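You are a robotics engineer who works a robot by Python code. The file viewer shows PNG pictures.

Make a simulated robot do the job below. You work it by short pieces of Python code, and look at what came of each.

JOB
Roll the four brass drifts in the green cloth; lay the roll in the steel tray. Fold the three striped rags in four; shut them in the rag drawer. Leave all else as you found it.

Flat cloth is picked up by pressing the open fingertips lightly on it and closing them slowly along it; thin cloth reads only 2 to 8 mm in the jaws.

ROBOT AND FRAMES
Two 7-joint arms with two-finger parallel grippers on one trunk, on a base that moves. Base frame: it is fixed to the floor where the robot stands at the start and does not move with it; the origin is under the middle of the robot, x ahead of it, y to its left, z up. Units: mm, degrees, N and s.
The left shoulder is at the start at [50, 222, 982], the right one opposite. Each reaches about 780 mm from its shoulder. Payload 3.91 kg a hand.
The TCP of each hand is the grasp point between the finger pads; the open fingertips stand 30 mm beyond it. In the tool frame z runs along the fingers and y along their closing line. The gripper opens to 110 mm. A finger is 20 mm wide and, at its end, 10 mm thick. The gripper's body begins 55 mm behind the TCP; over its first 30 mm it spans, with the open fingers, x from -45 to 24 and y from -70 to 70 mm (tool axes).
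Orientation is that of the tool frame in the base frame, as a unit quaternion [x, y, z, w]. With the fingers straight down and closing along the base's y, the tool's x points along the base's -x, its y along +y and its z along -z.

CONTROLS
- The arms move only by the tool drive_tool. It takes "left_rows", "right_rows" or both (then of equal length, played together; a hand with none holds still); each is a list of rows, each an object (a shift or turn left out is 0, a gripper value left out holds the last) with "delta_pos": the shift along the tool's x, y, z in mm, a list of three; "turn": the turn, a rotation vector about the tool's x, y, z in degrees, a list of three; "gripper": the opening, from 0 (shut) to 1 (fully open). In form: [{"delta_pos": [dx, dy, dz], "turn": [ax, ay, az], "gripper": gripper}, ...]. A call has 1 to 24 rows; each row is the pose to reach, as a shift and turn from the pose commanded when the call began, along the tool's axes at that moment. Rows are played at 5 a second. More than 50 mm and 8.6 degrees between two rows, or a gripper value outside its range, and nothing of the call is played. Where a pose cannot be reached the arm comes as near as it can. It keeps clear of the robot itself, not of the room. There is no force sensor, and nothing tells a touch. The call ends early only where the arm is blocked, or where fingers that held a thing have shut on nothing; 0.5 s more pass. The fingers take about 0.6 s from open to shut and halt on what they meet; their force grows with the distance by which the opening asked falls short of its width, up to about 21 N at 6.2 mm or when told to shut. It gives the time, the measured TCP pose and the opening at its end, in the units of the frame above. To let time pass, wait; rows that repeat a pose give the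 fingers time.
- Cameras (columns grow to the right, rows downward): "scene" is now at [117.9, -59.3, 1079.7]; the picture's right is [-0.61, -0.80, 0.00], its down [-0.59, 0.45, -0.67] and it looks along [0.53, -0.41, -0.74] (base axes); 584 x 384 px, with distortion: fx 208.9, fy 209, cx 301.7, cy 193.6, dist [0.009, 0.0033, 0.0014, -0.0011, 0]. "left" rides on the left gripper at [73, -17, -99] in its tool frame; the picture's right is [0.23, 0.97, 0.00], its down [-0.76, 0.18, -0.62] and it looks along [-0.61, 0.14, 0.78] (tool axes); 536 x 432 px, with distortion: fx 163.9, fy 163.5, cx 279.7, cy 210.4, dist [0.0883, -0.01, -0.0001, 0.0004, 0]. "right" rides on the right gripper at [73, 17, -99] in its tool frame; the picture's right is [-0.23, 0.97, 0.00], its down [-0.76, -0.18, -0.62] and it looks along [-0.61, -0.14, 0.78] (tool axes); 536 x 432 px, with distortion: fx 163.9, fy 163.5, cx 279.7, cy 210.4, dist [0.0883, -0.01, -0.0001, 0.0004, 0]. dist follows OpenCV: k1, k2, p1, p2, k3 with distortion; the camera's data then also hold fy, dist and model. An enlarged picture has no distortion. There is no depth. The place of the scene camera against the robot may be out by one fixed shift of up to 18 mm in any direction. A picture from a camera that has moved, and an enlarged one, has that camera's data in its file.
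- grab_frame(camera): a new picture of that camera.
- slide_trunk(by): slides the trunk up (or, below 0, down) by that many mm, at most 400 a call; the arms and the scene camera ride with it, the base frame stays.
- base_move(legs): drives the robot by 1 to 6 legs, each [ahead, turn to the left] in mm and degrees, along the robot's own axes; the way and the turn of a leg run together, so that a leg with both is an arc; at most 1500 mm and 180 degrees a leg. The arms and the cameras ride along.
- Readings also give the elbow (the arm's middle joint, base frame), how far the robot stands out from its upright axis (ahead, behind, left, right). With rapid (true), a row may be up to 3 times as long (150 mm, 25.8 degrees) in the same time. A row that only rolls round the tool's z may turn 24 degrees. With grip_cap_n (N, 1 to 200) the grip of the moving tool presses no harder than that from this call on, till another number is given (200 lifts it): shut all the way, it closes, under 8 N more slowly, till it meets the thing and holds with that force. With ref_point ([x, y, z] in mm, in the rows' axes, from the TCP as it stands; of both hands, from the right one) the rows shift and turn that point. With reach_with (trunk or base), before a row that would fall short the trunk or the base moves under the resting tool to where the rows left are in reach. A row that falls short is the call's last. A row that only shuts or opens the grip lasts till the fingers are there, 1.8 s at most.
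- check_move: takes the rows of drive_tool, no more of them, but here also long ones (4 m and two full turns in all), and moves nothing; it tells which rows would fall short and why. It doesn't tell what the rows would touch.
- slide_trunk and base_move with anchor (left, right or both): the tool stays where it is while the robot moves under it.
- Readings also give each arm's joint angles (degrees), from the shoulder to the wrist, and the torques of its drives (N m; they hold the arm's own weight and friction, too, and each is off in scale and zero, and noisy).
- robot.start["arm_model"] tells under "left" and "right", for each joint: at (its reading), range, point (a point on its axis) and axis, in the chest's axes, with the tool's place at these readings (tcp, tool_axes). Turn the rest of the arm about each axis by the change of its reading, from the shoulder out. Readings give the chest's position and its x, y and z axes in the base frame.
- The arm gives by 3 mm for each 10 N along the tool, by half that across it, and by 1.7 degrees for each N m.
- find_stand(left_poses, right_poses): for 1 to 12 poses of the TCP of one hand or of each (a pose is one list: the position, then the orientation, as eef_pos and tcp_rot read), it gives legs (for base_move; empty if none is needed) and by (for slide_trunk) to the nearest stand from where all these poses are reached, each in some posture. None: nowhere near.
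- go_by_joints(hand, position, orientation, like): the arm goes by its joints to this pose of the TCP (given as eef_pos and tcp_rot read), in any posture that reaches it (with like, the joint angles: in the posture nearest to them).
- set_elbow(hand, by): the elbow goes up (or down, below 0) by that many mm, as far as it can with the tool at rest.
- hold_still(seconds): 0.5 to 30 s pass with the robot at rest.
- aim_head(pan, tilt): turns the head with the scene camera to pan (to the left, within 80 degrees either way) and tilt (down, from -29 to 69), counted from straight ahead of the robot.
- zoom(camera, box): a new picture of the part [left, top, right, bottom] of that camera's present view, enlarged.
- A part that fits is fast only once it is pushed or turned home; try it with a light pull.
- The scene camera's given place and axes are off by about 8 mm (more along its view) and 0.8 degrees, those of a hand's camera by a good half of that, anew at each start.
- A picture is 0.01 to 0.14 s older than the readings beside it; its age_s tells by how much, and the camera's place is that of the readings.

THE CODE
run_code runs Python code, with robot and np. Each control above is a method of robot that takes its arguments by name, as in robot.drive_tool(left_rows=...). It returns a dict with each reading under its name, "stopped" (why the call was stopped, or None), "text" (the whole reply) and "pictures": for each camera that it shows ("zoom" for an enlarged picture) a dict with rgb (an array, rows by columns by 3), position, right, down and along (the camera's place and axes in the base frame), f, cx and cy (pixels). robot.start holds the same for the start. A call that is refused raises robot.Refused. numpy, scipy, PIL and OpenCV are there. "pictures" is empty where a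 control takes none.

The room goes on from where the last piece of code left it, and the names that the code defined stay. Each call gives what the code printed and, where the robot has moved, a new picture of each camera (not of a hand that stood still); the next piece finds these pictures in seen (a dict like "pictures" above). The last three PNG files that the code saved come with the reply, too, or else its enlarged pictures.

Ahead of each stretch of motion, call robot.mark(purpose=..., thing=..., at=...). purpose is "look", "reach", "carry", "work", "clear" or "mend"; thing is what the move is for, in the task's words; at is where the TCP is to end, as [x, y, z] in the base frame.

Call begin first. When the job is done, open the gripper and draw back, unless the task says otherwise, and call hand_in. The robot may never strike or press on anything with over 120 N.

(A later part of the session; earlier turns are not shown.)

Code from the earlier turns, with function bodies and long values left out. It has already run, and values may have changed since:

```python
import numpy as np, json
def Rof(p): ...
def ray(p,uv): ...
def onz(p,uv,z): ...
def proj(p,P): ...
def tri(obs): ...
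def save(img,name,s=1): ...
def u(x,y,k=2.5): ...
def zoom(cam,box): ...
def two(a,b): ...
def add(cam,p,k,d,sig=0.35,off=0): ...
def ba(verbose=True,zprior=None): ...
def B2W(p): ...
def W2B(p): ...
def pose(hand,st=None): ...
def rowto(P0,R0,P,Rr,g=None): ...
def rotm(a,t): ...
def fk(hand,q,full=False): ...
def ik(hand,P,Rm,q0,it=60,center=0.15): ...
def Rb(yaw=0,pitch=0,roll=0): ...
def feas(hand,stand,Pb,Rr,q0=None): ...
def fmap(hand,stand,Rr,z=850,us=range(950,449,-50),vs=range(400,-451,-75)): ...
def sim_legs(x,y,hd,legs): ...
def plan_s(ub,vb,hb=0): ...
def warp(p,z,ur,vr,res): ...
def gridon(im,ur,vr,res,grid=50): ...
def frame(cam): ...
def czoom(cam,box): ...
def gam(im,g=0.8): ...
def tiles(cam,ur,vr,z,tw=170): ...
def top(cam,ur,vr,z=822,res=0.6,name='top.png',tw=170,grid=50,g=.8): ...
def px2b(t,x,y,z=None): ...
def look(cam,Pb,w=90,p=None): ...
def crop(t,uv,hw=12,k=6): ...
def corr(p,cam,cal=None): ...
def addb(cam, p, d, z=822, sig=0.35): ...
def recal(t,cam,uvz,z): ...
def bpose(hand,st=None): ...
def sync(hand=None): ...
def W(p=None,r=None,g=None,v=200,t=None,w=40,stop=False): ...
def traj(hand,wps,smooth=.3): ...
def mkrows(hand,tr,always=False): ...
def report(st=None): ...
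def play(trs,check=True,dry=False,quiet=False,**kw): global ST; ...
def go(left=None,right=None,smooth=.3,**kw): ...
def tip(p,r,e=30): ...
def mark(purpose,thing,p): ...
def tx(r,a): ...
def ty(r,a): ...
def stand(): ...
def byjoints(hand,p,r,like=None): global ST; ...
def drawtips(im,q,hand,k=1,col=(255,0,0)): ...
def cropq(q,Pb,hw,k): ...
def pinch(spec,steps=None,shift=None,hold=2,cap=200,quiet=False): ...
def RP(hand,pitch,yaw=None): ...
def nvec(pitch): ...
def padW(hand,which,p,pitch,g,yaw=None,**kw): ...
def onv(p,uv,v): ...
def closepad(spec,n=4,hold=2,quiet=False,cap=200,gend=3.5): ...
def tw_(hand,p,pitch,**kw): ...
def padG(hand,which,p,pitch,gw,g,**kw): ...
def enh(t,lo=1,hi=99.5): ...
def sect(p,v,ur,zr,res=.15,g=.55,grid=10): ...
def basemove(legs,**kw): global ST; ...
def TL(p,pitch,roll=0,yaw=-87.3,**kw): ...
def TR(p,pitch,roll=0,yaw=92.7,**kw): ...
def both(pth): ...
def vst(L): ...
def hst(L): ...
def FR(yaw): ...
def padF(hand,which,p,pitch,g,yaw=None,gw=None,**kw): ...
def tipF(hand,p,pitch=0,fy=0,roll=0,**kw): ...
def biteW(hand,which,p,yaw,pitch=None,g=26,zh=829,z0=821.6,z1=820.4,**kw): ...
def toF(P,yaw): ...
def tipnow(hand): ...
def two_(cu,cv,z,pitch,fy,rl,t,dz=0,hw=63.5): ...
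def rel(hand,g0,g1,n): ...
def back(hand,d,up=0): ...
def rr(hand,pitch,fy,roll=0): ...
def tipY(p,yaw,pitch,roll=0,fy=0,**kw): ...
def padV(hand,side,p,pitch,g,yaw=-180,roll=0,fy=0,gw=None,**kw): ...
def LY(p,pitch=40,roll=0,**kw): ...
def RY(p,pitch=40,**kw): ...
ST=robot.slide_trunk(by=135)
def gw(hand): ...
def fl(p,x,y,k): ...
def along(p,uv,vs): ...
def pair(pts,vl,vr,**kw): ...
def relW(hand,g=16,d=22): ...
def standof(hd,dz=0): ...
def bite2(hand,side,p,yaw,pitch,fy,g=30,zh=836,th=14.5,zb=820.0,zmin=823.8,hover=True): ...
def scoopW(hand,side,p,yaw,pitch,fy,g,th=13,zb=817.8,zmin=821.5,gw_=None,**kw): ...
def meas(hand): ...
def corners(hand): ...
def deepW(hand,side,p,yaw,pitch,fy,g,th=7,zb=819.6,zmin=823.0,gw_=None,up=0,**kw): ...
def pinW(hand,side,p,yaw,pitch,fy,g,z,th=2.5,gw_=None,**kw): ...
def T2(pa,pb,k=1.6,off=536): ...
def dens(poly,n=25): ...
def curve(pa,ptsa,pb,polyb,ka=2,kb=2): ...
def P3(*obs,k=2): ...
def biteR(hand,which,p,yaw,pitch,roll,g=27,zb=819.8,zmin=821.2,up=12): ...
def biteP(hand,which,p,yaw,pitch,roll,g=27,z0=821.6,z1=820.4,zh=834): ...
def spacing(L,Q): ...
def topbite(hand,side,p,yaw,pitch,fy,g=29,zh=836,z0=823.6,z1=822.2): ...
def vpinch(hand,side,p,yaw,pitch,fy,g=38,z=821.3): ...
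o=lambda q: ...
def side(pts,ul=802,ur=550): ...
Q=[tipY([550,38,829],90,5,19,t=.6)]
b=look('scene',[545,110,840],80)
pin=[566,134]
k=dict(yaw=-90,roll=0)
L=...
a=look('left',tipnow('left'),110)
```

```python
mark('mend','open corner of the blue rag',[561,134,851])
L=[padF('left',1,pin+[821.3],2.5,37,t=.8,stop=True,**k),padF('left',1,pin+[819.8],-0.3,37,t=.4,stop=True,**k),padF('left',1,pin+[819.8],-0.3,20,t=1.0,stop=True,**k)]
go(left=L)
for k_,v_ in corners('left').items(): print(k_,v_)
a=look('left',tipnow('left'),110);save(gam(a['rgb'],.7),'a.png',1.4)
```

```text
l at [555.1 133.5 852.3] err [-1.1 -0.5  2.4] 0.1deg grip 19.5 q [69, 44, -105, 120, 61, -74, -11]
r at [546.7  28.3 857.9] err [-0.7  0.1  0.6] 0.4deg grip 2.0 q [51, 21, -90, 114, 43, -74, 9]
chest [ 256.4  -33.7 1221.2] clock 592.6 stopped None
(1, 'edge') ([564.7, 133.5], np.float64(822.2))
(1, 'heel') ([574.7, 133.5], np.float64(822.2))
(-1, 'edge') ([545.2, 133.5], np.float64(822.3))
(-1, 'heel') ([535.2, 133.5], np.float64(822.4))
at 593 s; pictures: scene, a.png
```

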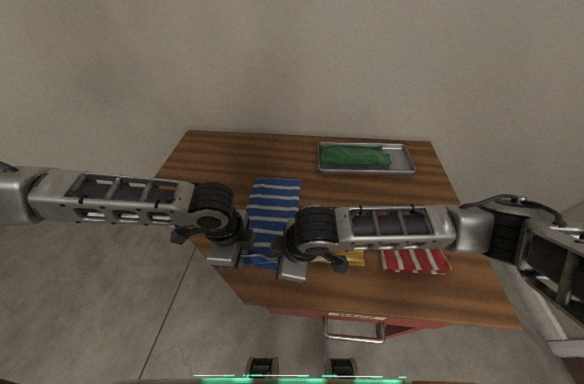

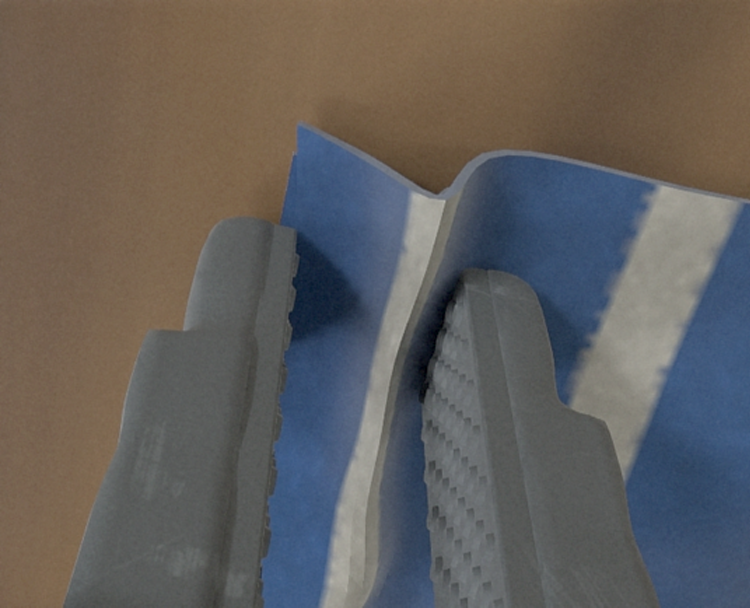

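```python
go(left=[padF('left',1,pin+[820.0],-0.3,0,gw=8,t=1.0,stop=True,**k),W(t=.4,stop=True)])
mark('work','blue rag',[790,90,870])
go(left=[tipY([570,136,862],-90,0,-3,t=.7)],right=[tipY([558,34,868],90,4,14,t=.7)])
a=look('left',tipnow('left'),150);save(gam(a['rgb'],.7),'a.png',1.4)
b=look('scene',[560,90,850],100);save(gam(b['rgb'],.7),'b.png',1.5)
t=top('scene',(700,860),(-40,200),z=824,res=0.4,name='t2.png',grid=20)
```

```text
l at [561.1 133.6 852.4] err [-1.1 -0.4  2.4] 0.4deg grip 5.1 q [69, 44, -105, 119, 62, -73, -12]
r at [546.6  28.3 858. ] err [-0.8  0.1  0.7] 0.4deg grip 2.0 q [51, 21, -90, 114, 43, -74, 9]
chest [ 256.3  -33.7 1221.2] clock 594.1 stopped None
l at [570.  137.4 891.8] err [ 0.  -0.2 -0.2] 0.3deg grip 5.1 q [73, 47, -101, 123, 68, -74, -15]
r at [555.5  26.8 897.2] err [-0.4  0.1  0.2] 0.1deg grip 2.0 q [57, 18, -88, 115, 52, -82, 10]
chest [ 256.8  -33.6 1220.7] clock 595.5 stopped None
at 596 s; pictures: scene, right, left, a.png, b.png, t2.png
```

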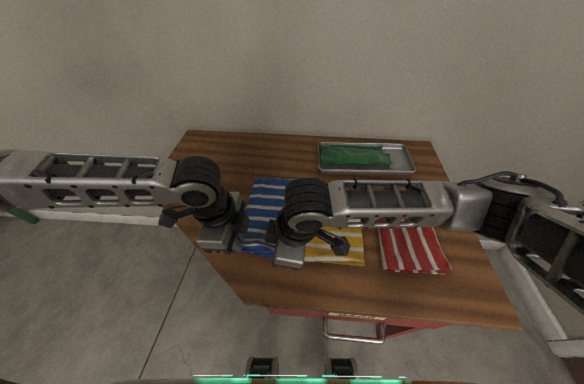

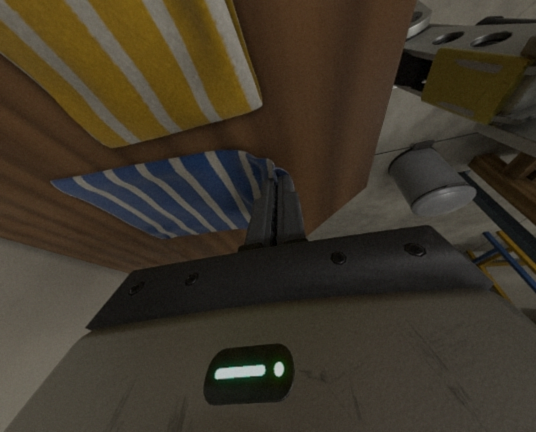

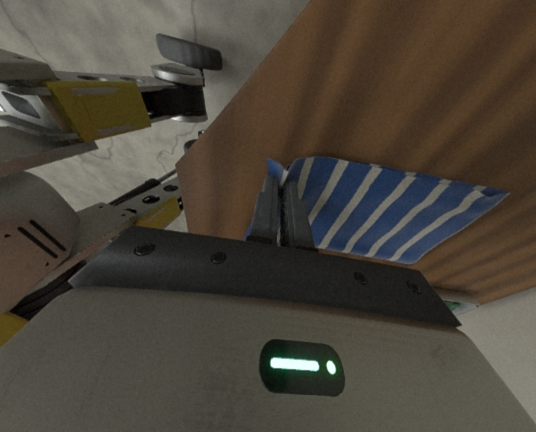

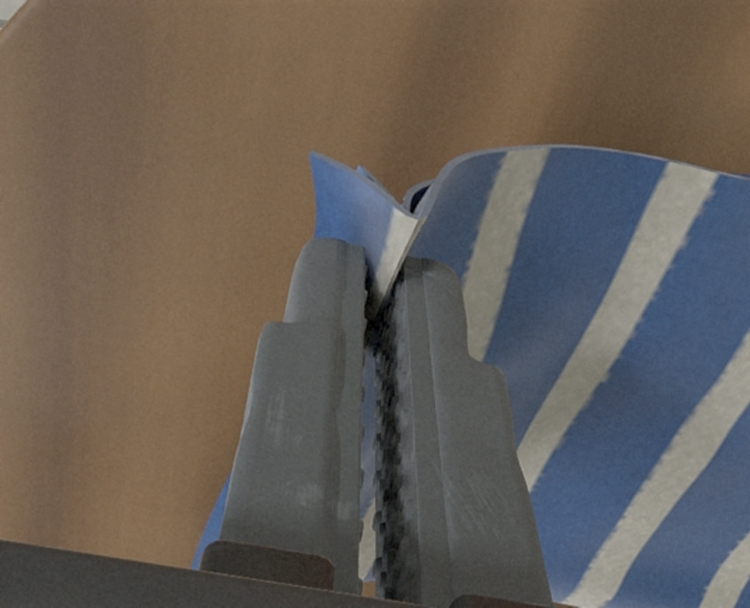

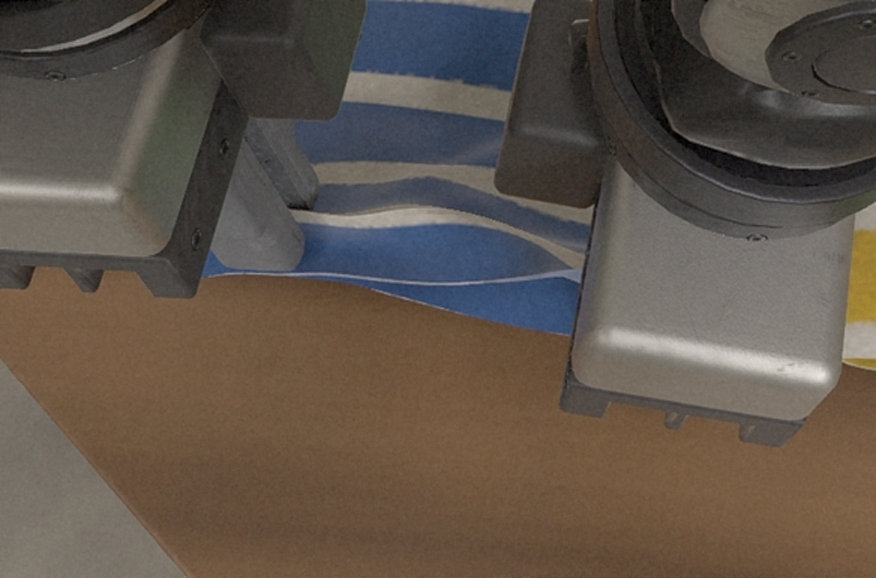

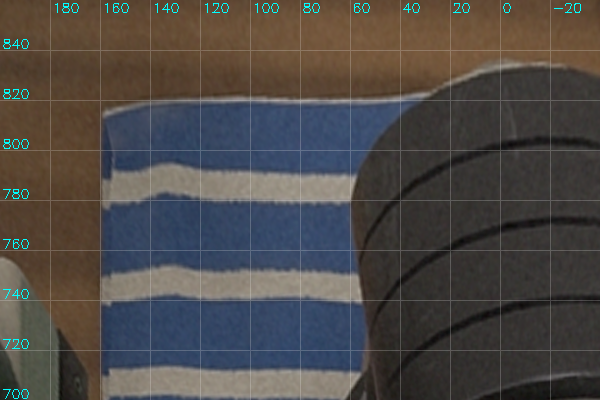

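```python
FL=[tipY([600,135,892],-90,0,-4,t=.45),tipY([660,134,917],-90,0,-5,t=.55),tipY([725,133,904],-90,0,-5,t=.55),tipY([765,133,870],-90,0,-5,t=.5),tipY([779,133,837],-90,0,-5,t=.55)]
FQ=[tipY([590,33,903],90,5,14,t=.45),tipY([660,32,933],90,7,13,t=.55),tipY([735,31,918],90,9,13,t=.55),tipY([783,31,878],90,11,13,t=.5),tipY([801,31,839],90,12,13,t=.55)]
c=go(left=FL,right=FQ,dry=True)
go(left=FL,right=FQ)
a=look('left',tipnow('left'),170);b=look('right',tipnow('right'),170)
save(hst([gam(a['rgb'],.7),gam(b['rgb'],.6)]),'a.png',1.4)
t=top('scene',(620,860),(-40,200),z=828,res=0.4,name='t2.png',grid=20)
```

```text
15 rows: every row is in reach
l at [779.  136.6 866.9] err [0. 1. 0.] 0.2deg grip 5.1 q [74, 23, -95, 65, 85, -70, -52]
r at [794.1  24.9 867.7] err [-0.7  0.5  0.1] 0.1deg grip 2.0 q [64, 7, -80, 63, 60, -66, -29]
chest [ 256.7  -33.5 1221. ] clock 598.9 stopped None
at 599 s; pictures: scene, right, left, a.png, t2.png
```

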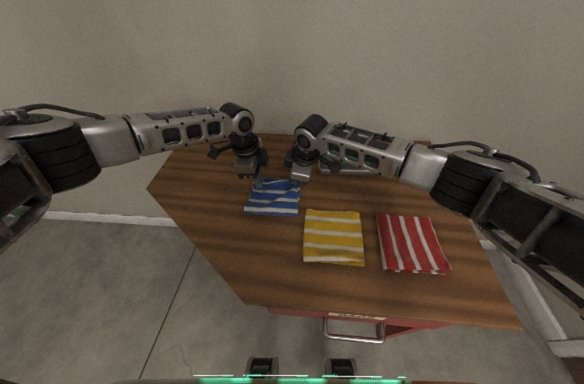

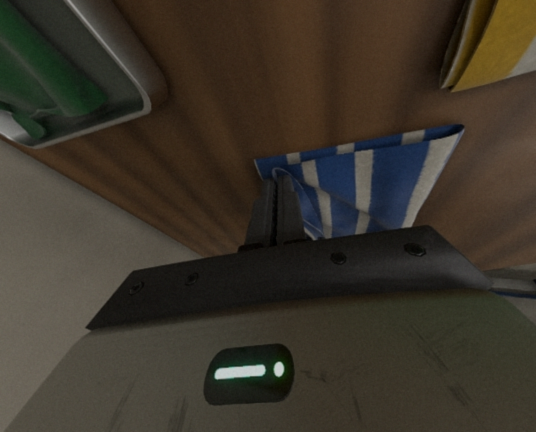

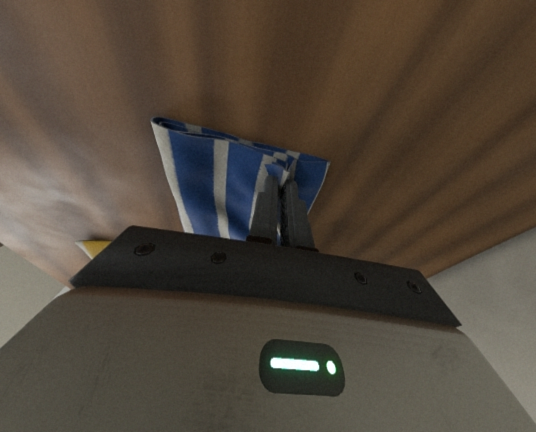

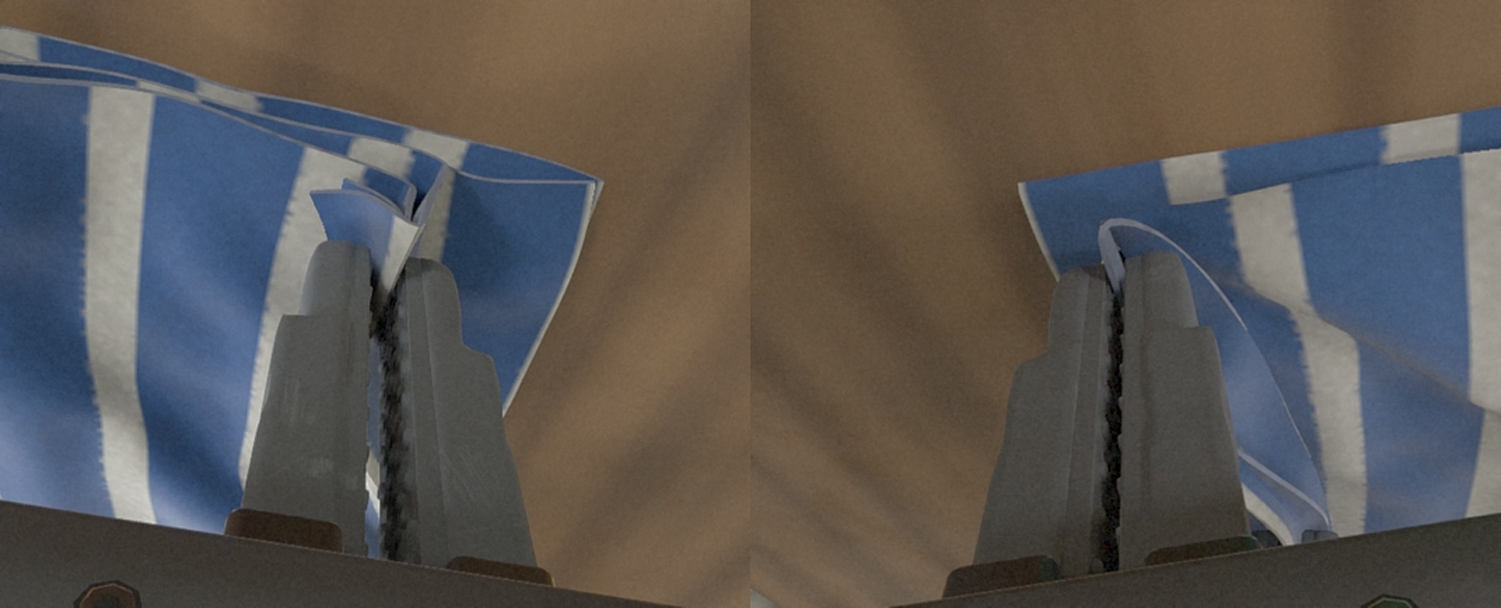

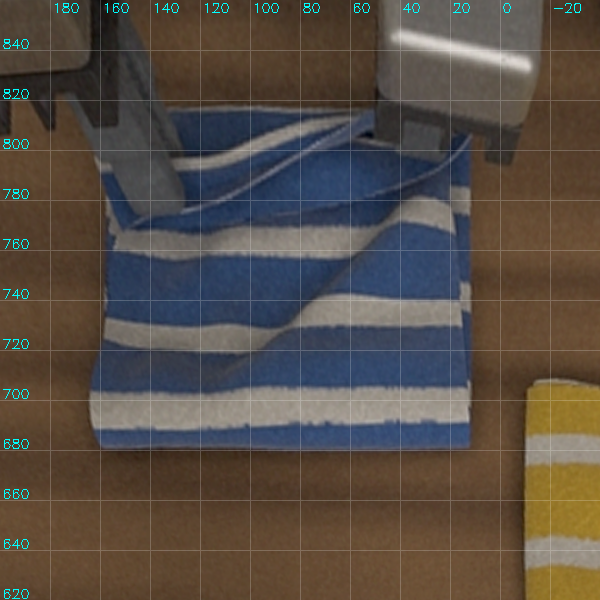

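```python
kl=dict(yaw=-90,roll=-4);kr=dict(yaw=90,roll=11)
L=[tipY([776,133,835],-90,1,-4,t=.35,stop=True),padF('left',-1,[752,131,836],6,44,t=.7,**kl),padF('left',-1,[753,130,830.8],6,44,t=.3,stop=True,**kl),padF('left',-1,[815,130,830.3],8,44,t=1.1,**kl),padF('left',-1,[822,132,865],10,40,t=.5,**kl)]
Q=[tipY([798,31,837],90,12,12,t=.35,stop=True),padF('right',-1,[768,36,838],12,40,t=.7,**kr),padF('right',-1,[769,38,833.5],12,40,t=.3,stop=True,**kr),padF('right',-1,[816,36,833],17,40,t=1.1,**kr),padF('right',-1,[820,30,868],20,40,t=.5,**kr)]
c=go(left=L,right=Q,dry=True)
if 'fall short' not in c['text']:
    go(left=L,right=Q)
    a=look('left',[790,110,830],190);b=look('right',[790,60,830],190)
    save(hst([gam(a['rgb'],.7),gam(b['rgb'],.6)]),'a.png',1.4)
    t=top('scene',(620,860),(-40,200),z=828,res=0.4,name='t2.png',grid=20)
```

```text
19 rows: every row is in reach
l at [836.8 135.5 898.7] err [0.3 1.2 0.8] 0.3deg grip 40.6 q [76, 20, -92, 58, 80, -67, -54]
r at [828.5  23.5 902.6] err [0.  0.2 0.2] 0.1deg grip 39.8 q [68, 7, -82, 62, 56, -65, -26]
chest [ 256.9  -33.6 1220.7] clock 603.1 stopped None
at 603 s; pictures: scene, right, left, a.png, t2.png
```

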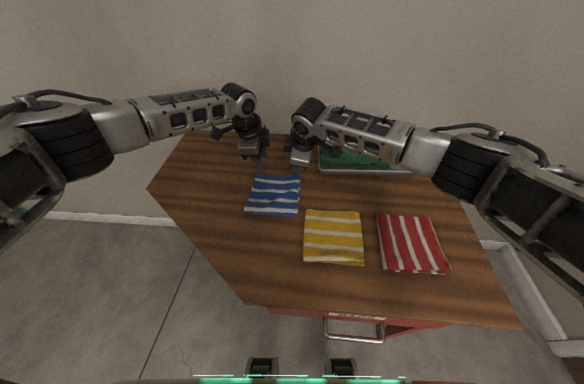

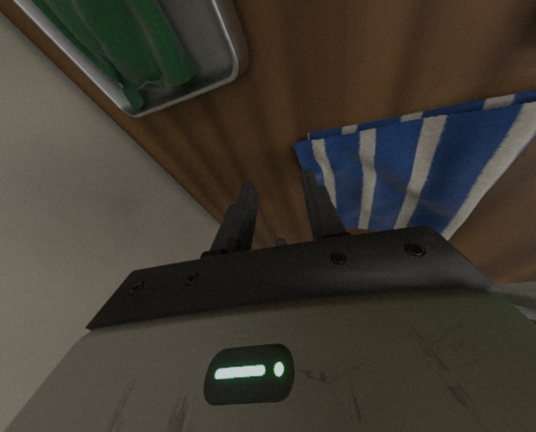

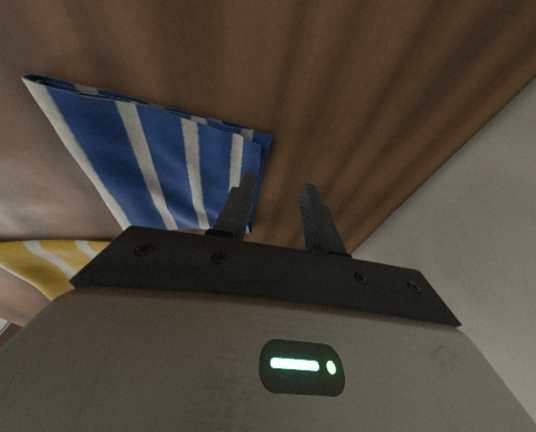

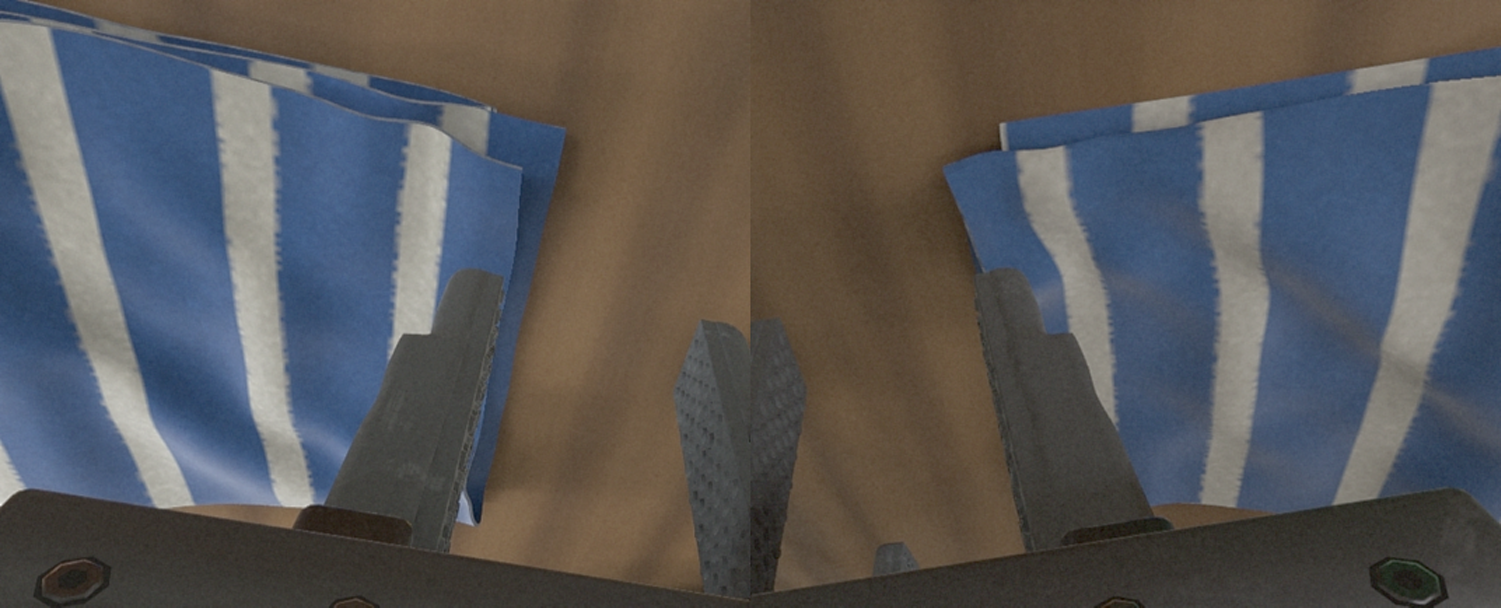

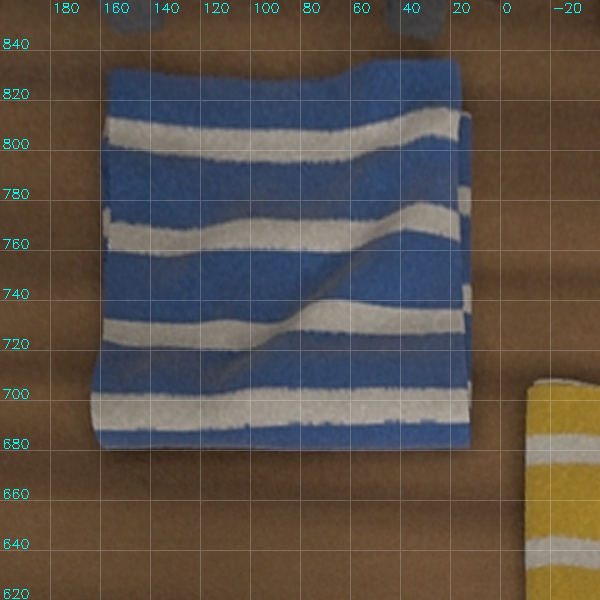

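```python
mark('reach','rag drawer handle',[425,-175,710])
basemove([[-255,-3.9]])
print(ST['stands out'],tipnow('left'),tipnow('right'))
p=frame('scene');save(gam(p['rgb'],.8),'s.png',2)
```

```text
l at [589.6  85.6 898.1] err [0. 0. 0.] 0.0deg grip 40.6 q [76, 20, -92, 58, 80, -67, -54]
r at [573.8 -25.3 902.5] err [0. 0. 0.] 0.0deg grip 39.8 q [68, 7, -82, 62, 56, -65, -26]
chest [  -0.2  -43.2 1220.7] clock 605.5 stopped None
robot [  1.7 -45.5] 0.0
[640.0, 290.0, 370.0, 300.0] [594.7  83.2 868.6] [584.4 -20.6 874.8]
at 606 s; pictures: scene, right, left, s.png
```

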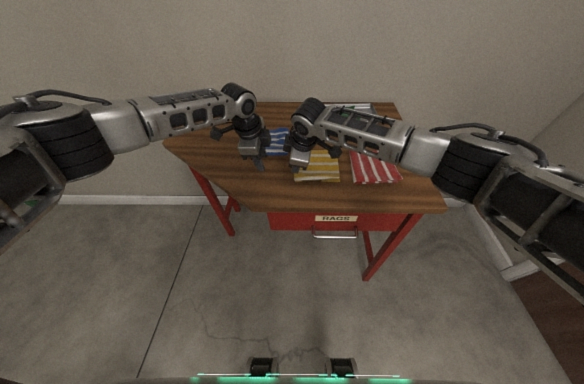

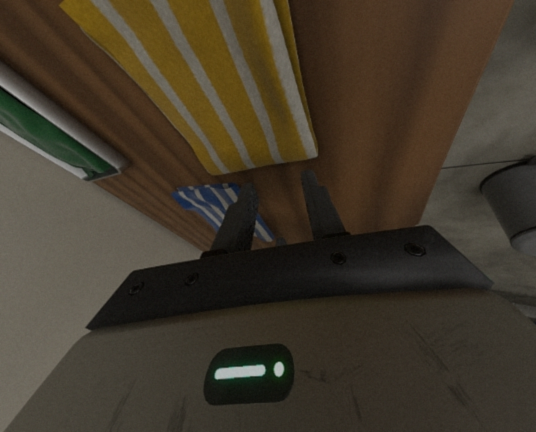

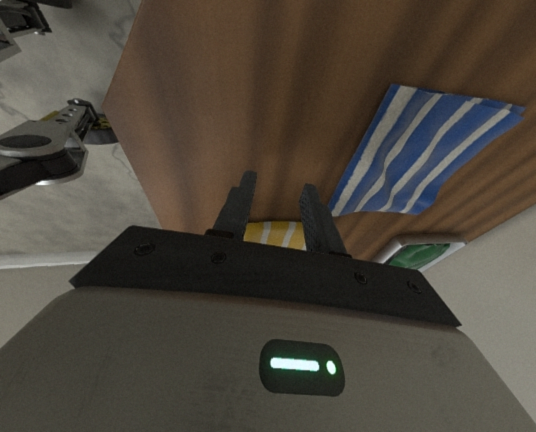

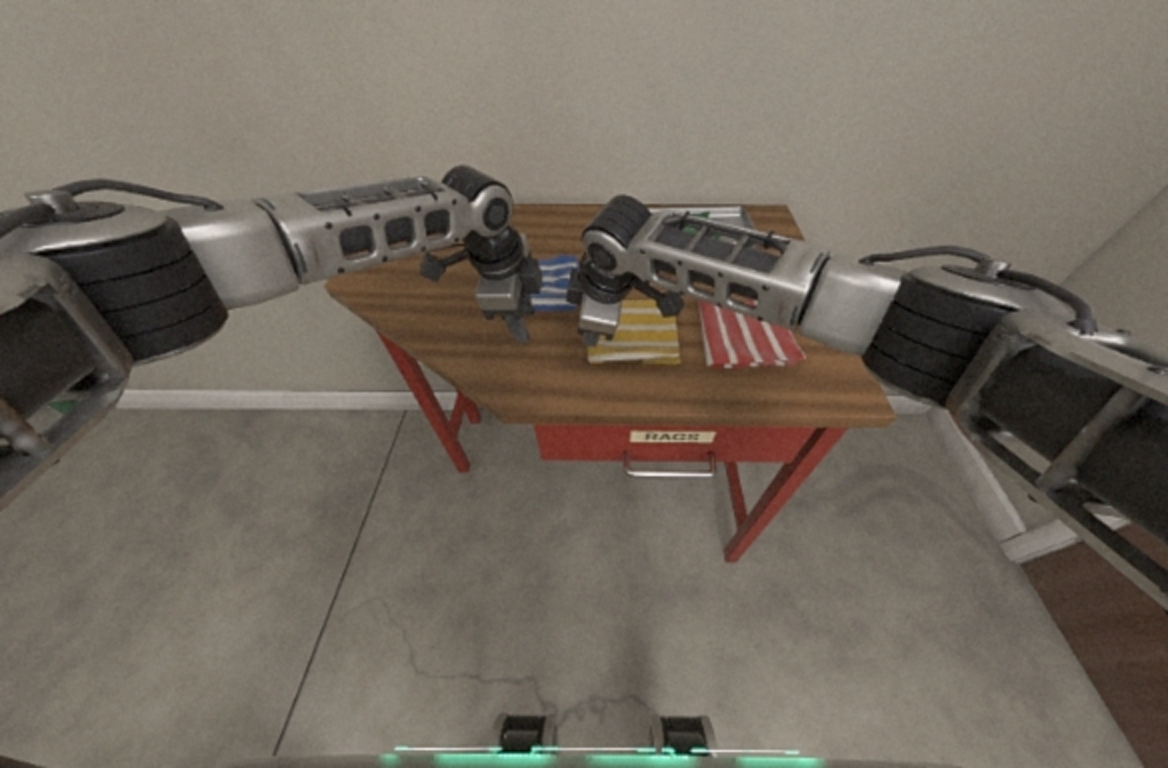

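```python
b=look('scene',[440,-150,730],110);im=gam(b['rgb'],.7).copy()
import cv2
for q in ([424,-83,710],[424,-215,710],[424,-149,710],[465,66,678],[465,-362,678],[462,-149,818]):
    x_,y_=proj(b,B2W(q))[0];cv2.circle(im,(int(round(x_)),int(round(y_))),3,(0,255,0),1)
save(im,'b.png',2)
def barW(ub,pitch,g=None,v_=-178,roll=0,dep=15,**kw):
    r=Rb(90,pitch,roll);return W(tip(np.array([ub,v_,710.])+dep*r.apply([0,0,1]),r),r,g,**kw)
APP=[tipY([500,-110,880],90,25,5,g=34,t=.8),tipY([405,-172,830],90,33,0,t=.7),barW(424,35,34,dep=-35,t=.7),barW(424,35,34,t=.6,stop=True)]
for ue,pe in [(190,5),(190,-10),(200,-10),(180,-15)]:
    print(ue,pe);go(right=APP+[barW(380,33,t=.6),barW(280,15+pe/2,t=1),barW(ue,pe,t=1)],dry=True)
```

```text
190 5
31 rows: right hand would fall short: row 24 (row 24: the arm would meet the robot's body; short by 6.0 mm and 1.0 degrees; the last pose is in reach with the trunk moved by -100.0 mm; with reach_with the robot looks for a place from which the rows are in reach)
190 -10
31 rows: every row is in reach
200 -10
31 rows: every row is in reach
180 -15
31 rows: right hand would fall short: row 24 (row 24: the arm would meet the robot's body; short by 9.0 mm and 2.0 degrees; the last pose is in reach with the trunk moved by -150.0 mm; with reach_with the robot looks for a place from which the rows are in reach)
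at 606 s; pictures: scene, b.png
```

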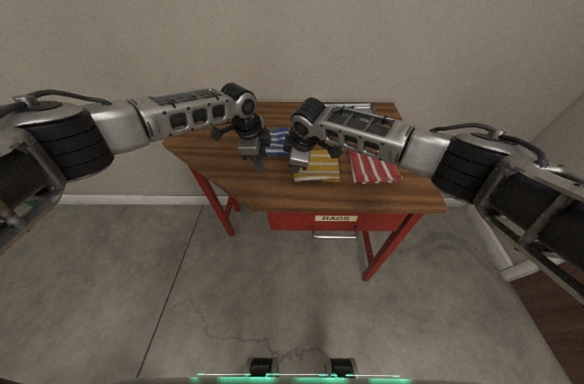

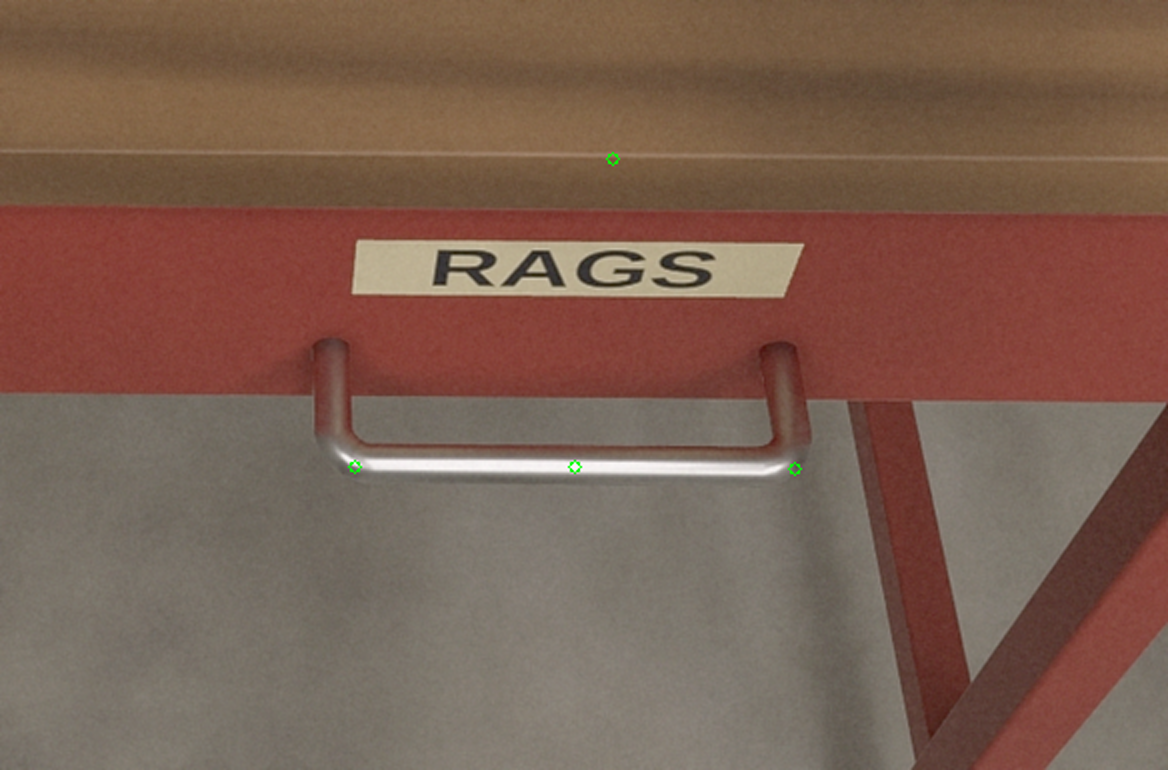

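```python
def barW(ub,pitch,g=None,v_=-188,roll=0,dep=13,**kw):
    r=Rb(90,pitch,roll);return W(tip(np.array([ub,v_,710.])+dep*r.apply([0,0,1]),r),r,g,**kw)
APP=[tipY([500,-110,880],90,25,5,g=34,t=.8),tipY([400,-180,830],90,33,0,t=.7),barW(424,35,34,dep=-35,t=.7),barW(424,35,34,t=.6,stop=True)]
for ue,pe in [(190,19),(200,19),(210,19),(220,19)]:
    print(ue,pe);go(right=APP+[barW(380,33,t=.6),barW(280,25,t=1),barW(ue,pe,t=1)],dry=True)
```

```text
190 19
31 rows: right hand would fall short: row 23, 24 (row 23: the arm would meet the robot's body; short by 12.0 mm and 1.0 degrees; no clear posture reaches the last pose from here; it does with the base -100.0 mm ahead and 0.0 to the left; with reach_with the robot looks for a place from which the rows are in reach)
200 19
31 rows: right hand would fall short: row 24 (row 24: the arm would meet the robot's body; short by 8.0 mm and 1.0 degrees; no clear posture reaches the last pose from here; it does with the base -100.0 mm ahead and 0.0 to the left; it does with the tool turned by [4.0, 14.0, 0.0] degrees about the base axes; with reach_with the robot looks for a place from which the rows are in reach)
210 19
31 rows: every row is in reach
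220 19
31 rows: every row is in reach
at 606 s; pictures: scene
```

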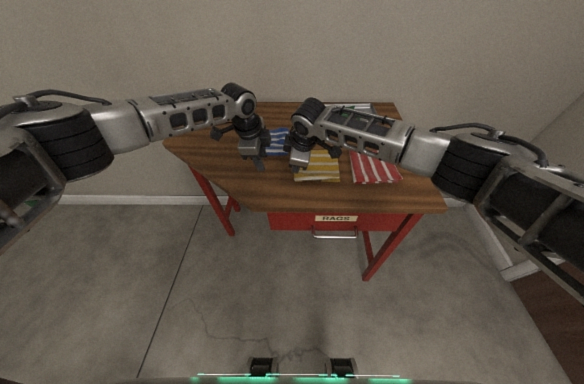

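```python
mark('reach','rag drawer handle',[414,-188,724])
go(right=APP[:3])
c=look('right',[424,-188,710],150);save(gam(c['rgb'],.6),'c.png',1.5)
print(W2B(c['position']))
for q in ([424,-212,710],[424,-188,710],[424,-149,710],[465,-212,710]): print(proj(c,B2W(q))*1.5)
```

```text
l at [589.6  85.7 898.1] err [-0.   0.1  0. ] 0.2deg grip 40.6 q [76, 20, -92, 58, 80, -67, -54]
r at [ 386.  -187.8  762.7] err [-0.7  0.2 -0.5] 0.3deg grip 33.9 q [46, 40, -101, 106, 4, -65, 7]
chest [  -0.3  -43.2 1221.2] clock 608.4 stopped None
[ 316.8 -257.5  831.2]
[[368.2 192.6]]
[[400.7 318.2]]
[[443.2 482.7]]
[[211.  195.8]]
at 608 s; pictures: scene, right, c.png
```

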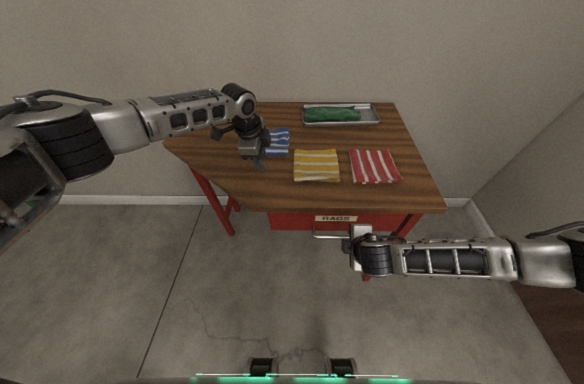

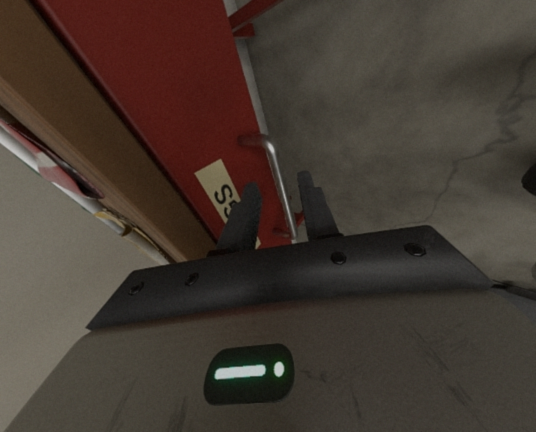

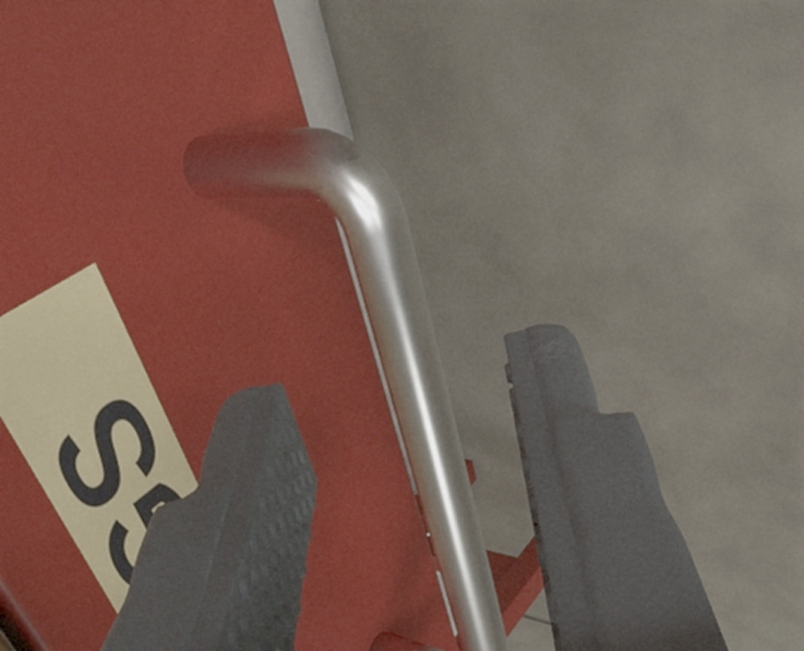

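```python
go(right=[barW(424.5,35,34,dep=15,t=.7,stop=True),W(g=0,t=.6,stop=True),W(t=.2,stop=True)])
mark('work','rag drawer',[206,-188,725])
go(right=[barW(404,34,dep=15,t=.7),barW(370,32,dep=15,t=.45)])
print(ST['right_joint torques'])
```

```text
l at [589.7  85.6 897.9] err [ 0.1  0.  -0.2] 0.0deg grip 40.6 q [76, 20, -92, 58, 80, -67, -54]
r at [ 416.9 -188.1  722.8] err [ 1.  -0.1  0.5] 0.3deg grip 11.7 q [44, 34, -101, 92, 4, -57, 6]
chest [  -0.1  -43.1 1221.2] clock 611.3 stopped None
l at [590.5  85.9 897.2] err [ 0.9  0.3 -0.9] 0.2deg grip 40.6 q [76, 20, -92, 58, 80, -67, -54]
r at [ 371.5 -188.1  723.4] err [ 9.5 -0.1  0.7] 1.4deg grip 11.7 q [42, 37, -102, 100, 1, -62, 9]
chest [   1.1  -43.  1220.7] clock 613.4 stopped None
[-0.38, 1.52, -1.56, 7.09, 1.89, 0.0, 0.15]
at 613 s; pictures: scene, right
```

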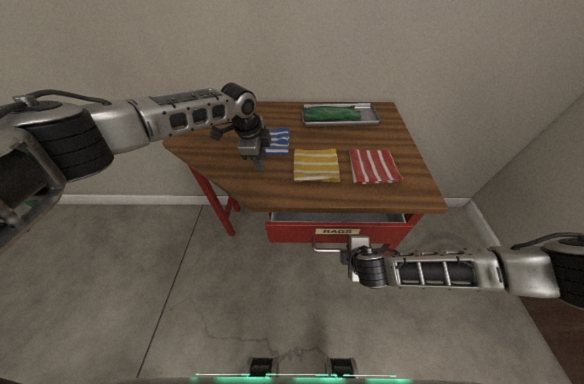

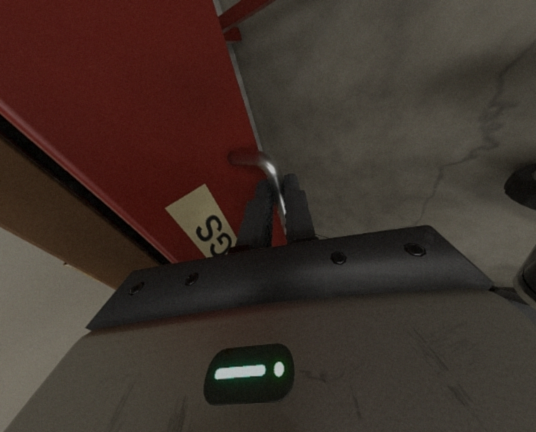

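```python
for ue in (205,208,211,214):
    Q=[barW(290,27,dep=15,t=.9),barW(ue,20,dep=15,t=1.0)]
    c=go(right=Q,dry=True)
    if 'fall short' not in c['text']: break
print(ue)
go(right=Q)
P_,r_=meas('right');print(P_+r_.apply([0,0,15]))
b=look('scene',[340,-150,730],230);save(gam(b['rgb'],.7),'b.png',2)
```

```text
11 rows: every row is in reach
205
l at [590.1  85.7 897.2] err [ 0.5  0.1 -0.9] 0.2deg grip 40.6 q [76, 20, -92, 58, 80, -67, -54]
r at [ 212.2 -188.4  726.2] err [12.3 -0.4  2.1] 2.1deg grip 12.1 q [32, 42, -109, 117, -3, -75, 15]
chest [   0.7  -43.1 1221.4] clock 616.0 stopped None
[ 217.8 -188.5  712.3]
at 616 s; pictures: scene, right, b.png
```

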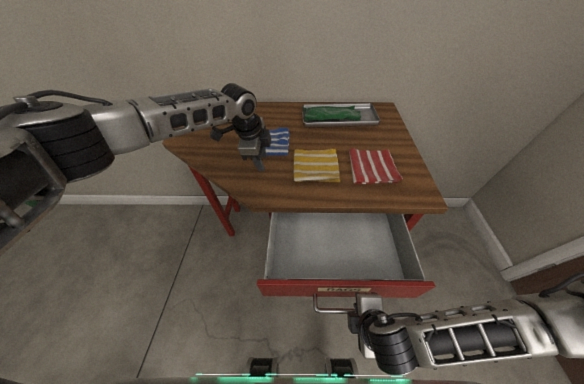

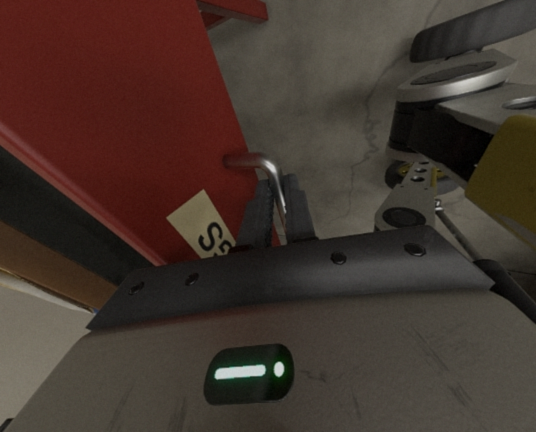

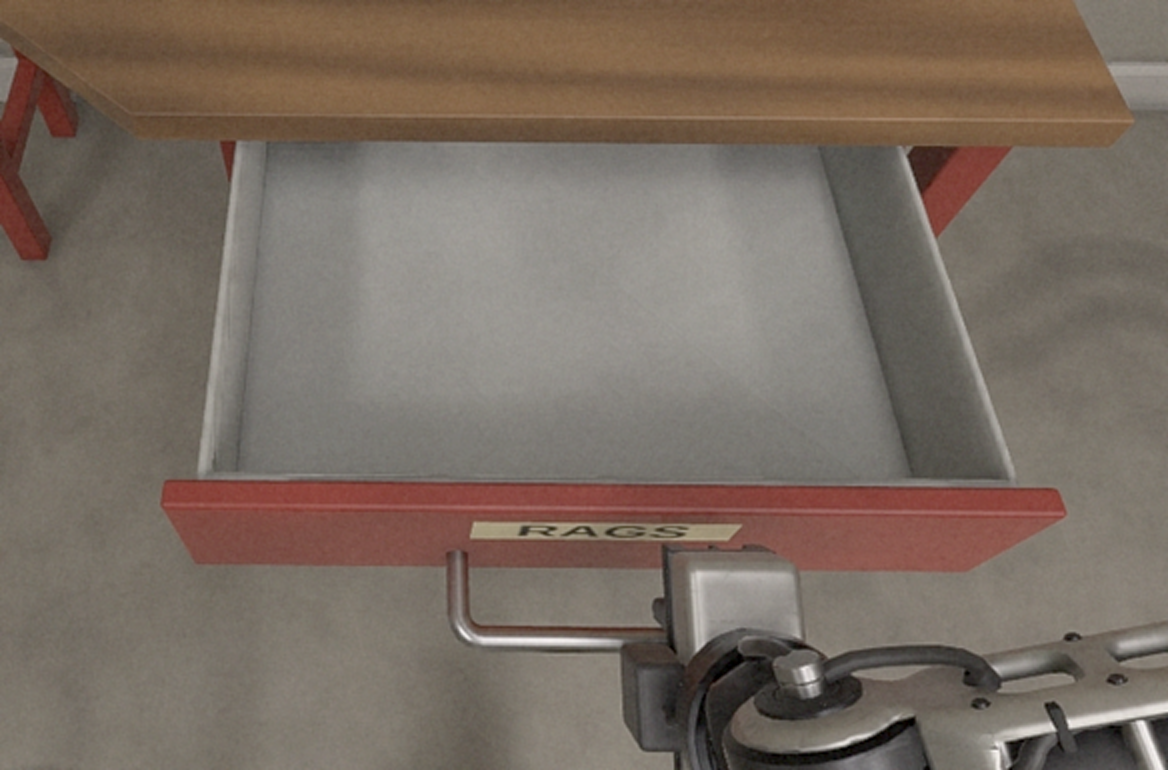

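```python
def onu(p,px,u0):
    o_=W2B(p['position']);d=W2B(np.array(p['position'])+ray(p,[px])[0]*100)-o_
    return (o_+d*(u0-o_[0])/d[0]).round(1)
for nm,q in [('top L',(163,503)),('top R',(1066,515)),('bot L',(197,563)),('bot R',(968,572))]: print(nm,onu(b,np.array(q)/2,259))
for zt in (770,780):
    l_=W2B(onz(b,[[208/2,470/2]],zt)[0]);r_=W2B(onz(b,[[1003/2,478/2]],zt)[0]);l2=W2B(onz(b,[[242/2,145/2]],zt)[0]);r2=W2B(onz(b,[[895/2,147/2]],zt)[0])
    print(zt,l_.round(),r_.round(),l2.round(),r2.round())
for zf in (675,680,685,690):
    print(zf,[W2B(onz(b,[np.array(q)/2],zf)[0]).round().tolist() for q in [(238,470),(912,478),(268,145),(820,147)]])
print(W2B(onz(b,[[600/2,483/2]],786)[0]),W2B(onz(b,[[600/2,476/2]],776)[0]))
```

```text
top L [259.   64.2 794.4]
top R [ 259.  -358.6  788.1]
bot L [259.   64.6 679.2]
bot R [ 259.  -360.7  675.1]
770 [281.  49. 770.] [ 281. -345.  770.] [474.  50. 770.] [ 476. -347.  770.]
780 [278.  47. 780.] [ 278. -339.  780.] [467.  49. 780.] [ 469. -342.  780.]
675 [[310.0, 47.0, 675.0], [309.0, -345.0, 675.0], [536.0, 48.0, 675.0], [538.0, -347.0, 675.0]]
680 [[309.0, 47.0, 680.0], [307.0, -342.0, 680.0], [533.0, 47.0, 680.0], [534.0, -345.0, 680.0]]
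685 [[307.0, 46.0, 685.0], [306.0, -340.0, 685.0], [529.0, 46.0, 685.0], [531.0, -342.0, 685.0]]
690 [[306.0, 45.0, 690.0], [304.0, -338.0, 690.0], [526.0, 46.0, 690.0], [528.0, -340.0, 690.0]]
[ 272.2 -142.2  786. ] [ 278.4 -144.4  776. ]
at 616 s; pictures: none, as the robot has not moved
```

```python
TH=55
def low(hand,p,g,th=TH,fy=0,**kw):
    """lower (near) pad's front edge at p, fingers pointing away and down"""
    return padF(hand,-1,p,th,g,yaw=(90 if hand=='right' else -90)+fy,**kw)
def heel(hand,p,g,th=TH,**kw):
    return low(hand,[p[0]+10*np.cos(np.radians(th)),p[1],p[2]+10*np.sin(np.radians(th))],g,th,**kw)
mark('clear','rag drawer handle',[215,-190,800])
Q=[barW(217,20,dep=14,t=.3,stop=True),W(g=32,t=.4,stop=True),barW(217,17,dep=-30,t=.5),tipY([235,-205,850],90,14,0,g=40,t=.6)]
Q2=[tipY([420,-255,890],90,38,0,g=48,t=1.0),heel('right',[612,-272,850],48,th=48,t=1.1),heel('right',[612,-272,825.2],48,th=48,t=.5,stop=True),heel('right',[491,-272,825.0],48,th=50,t=1.4,stop=True),heel('right',[488,-272,850],48,th=52,t=.4)]
c=go(right=Q+Q2,dry=True)
if 'fall short' not in c['text']:
    n1=len(traj('right',Q));tr=traj('right',Q+Q2)
    play({'right':tr[:n1-2]},quiet=True)
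    mark('work','red rag',[480,-272,870])
    play({'right':tr[n1-2:]})
    t=top('scene',(380,720),(-400,40),z=826,res=0.45,name='t.png',grid=20)
    c=look('right',[450,-272,822],230);save(gam(c['rgb'],.6),'c.png',1.5)
```

```text
37 rows: every row is in reach
l at [589.5  85.6 898. ] err [-0.1 -0.  -0.1] 0.0deg grip 40.6 q [76, 20, -92, 58, 80, -67, -54]
r at [ 485.9 -271.7  896.1] err [0.6 0.3 0.8] 0.2deg grip 48.0 q [51, 57, -87, 114, 2, -57, -3]
chest [  -0.2  -43.2 1221. ] clock 625.2 stopped None
at 625 s; pictures: scene, right, t.png, c.png
```

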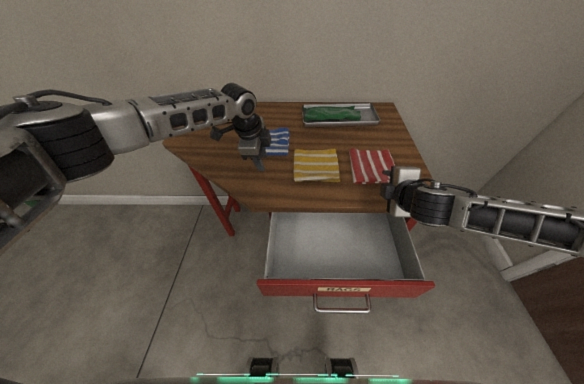

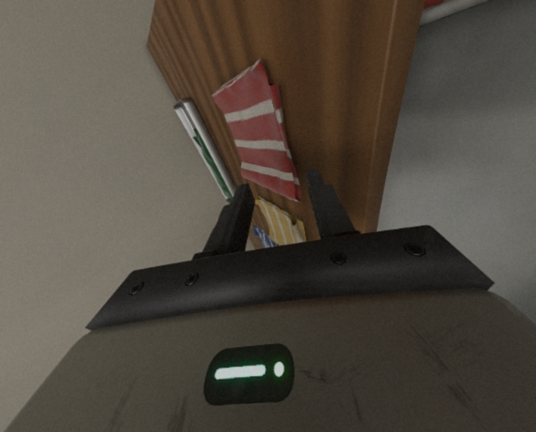

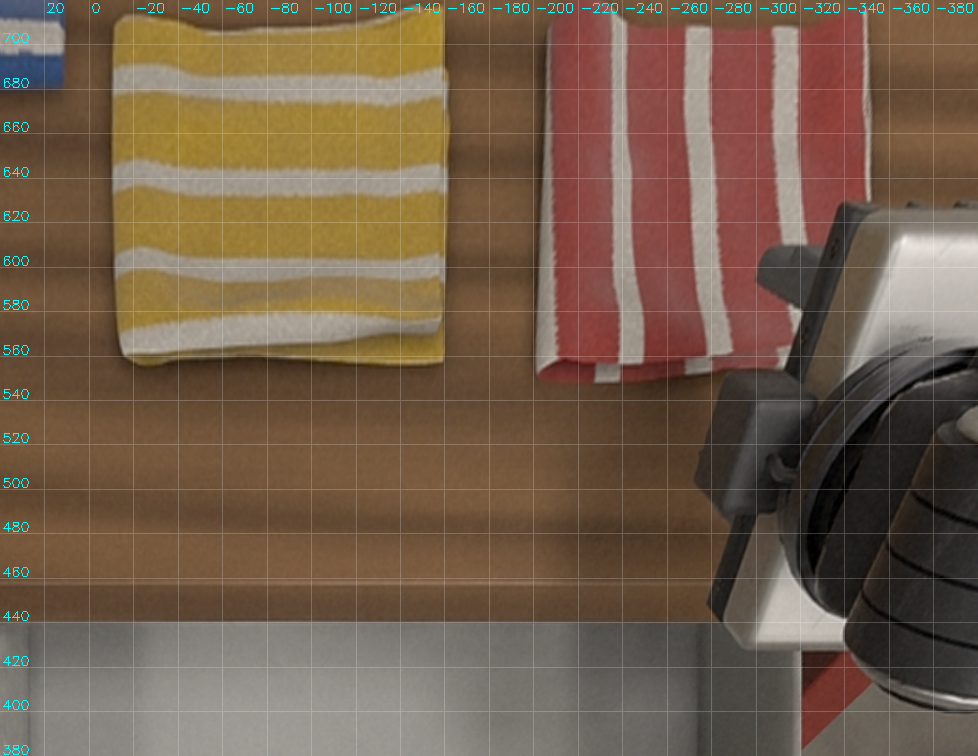

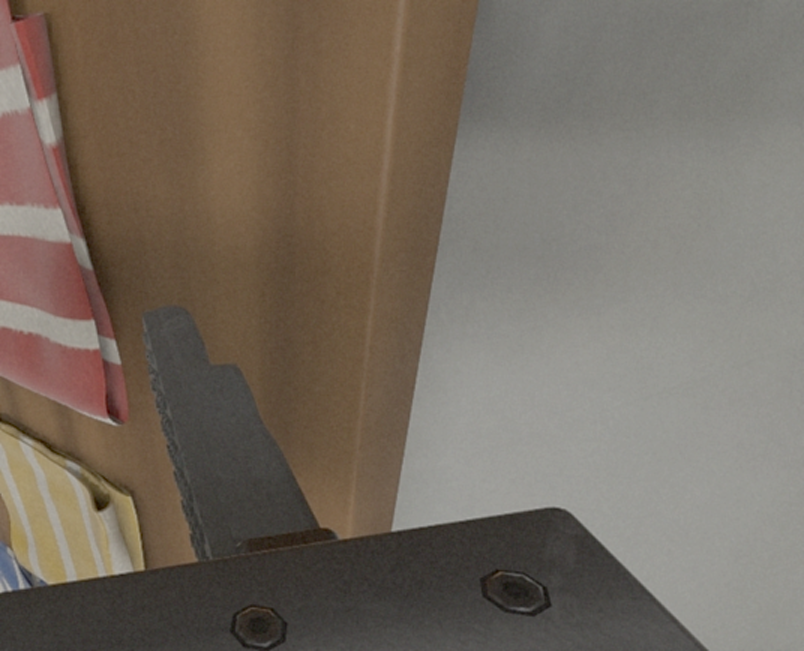

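```python
mark('mend','red rag',[480,-272,870])
go(right=[heel('right',[606,-272,852],48,th=46,t=.9),heel('right',[608,-272,821.3],48,th=46,t=.55,stop=True)])
for k_,v_ in corners('right').items(): print(k_,v_)
c=look('right',[608,-272,825],130);save(gam(c['rgb'],.6),'c.png',1.3)
```

```text
l at [589.5  85.8 898.1] err [-0.2  0.2  0. ] 0.0deg grip 40.6 q [76, 20, -92, 58, 80, -67, -54]
r at [ 610.7 -272.1  868.4] err [ 0.6 -0.1  1.8] 0.4deg grip 47.6 q [61, 40, -88, 79, 24, -42, -20]
chest [  -0.3  -43.1 1220.8] clock 627.4 stopped None
(1, 'edge') ([616.0, -272.1], np.float64(830.5))
(1, 'heel') ([609.0, -272.1], np.float64(823.2))
(-1, 'edge') ([648.8, -272.2], np.float64(864.9))
(-1, 'heel') ([655.7, -272.3], np.float64(872.1))
at 627 s; pictures: scene, right, c.png
```

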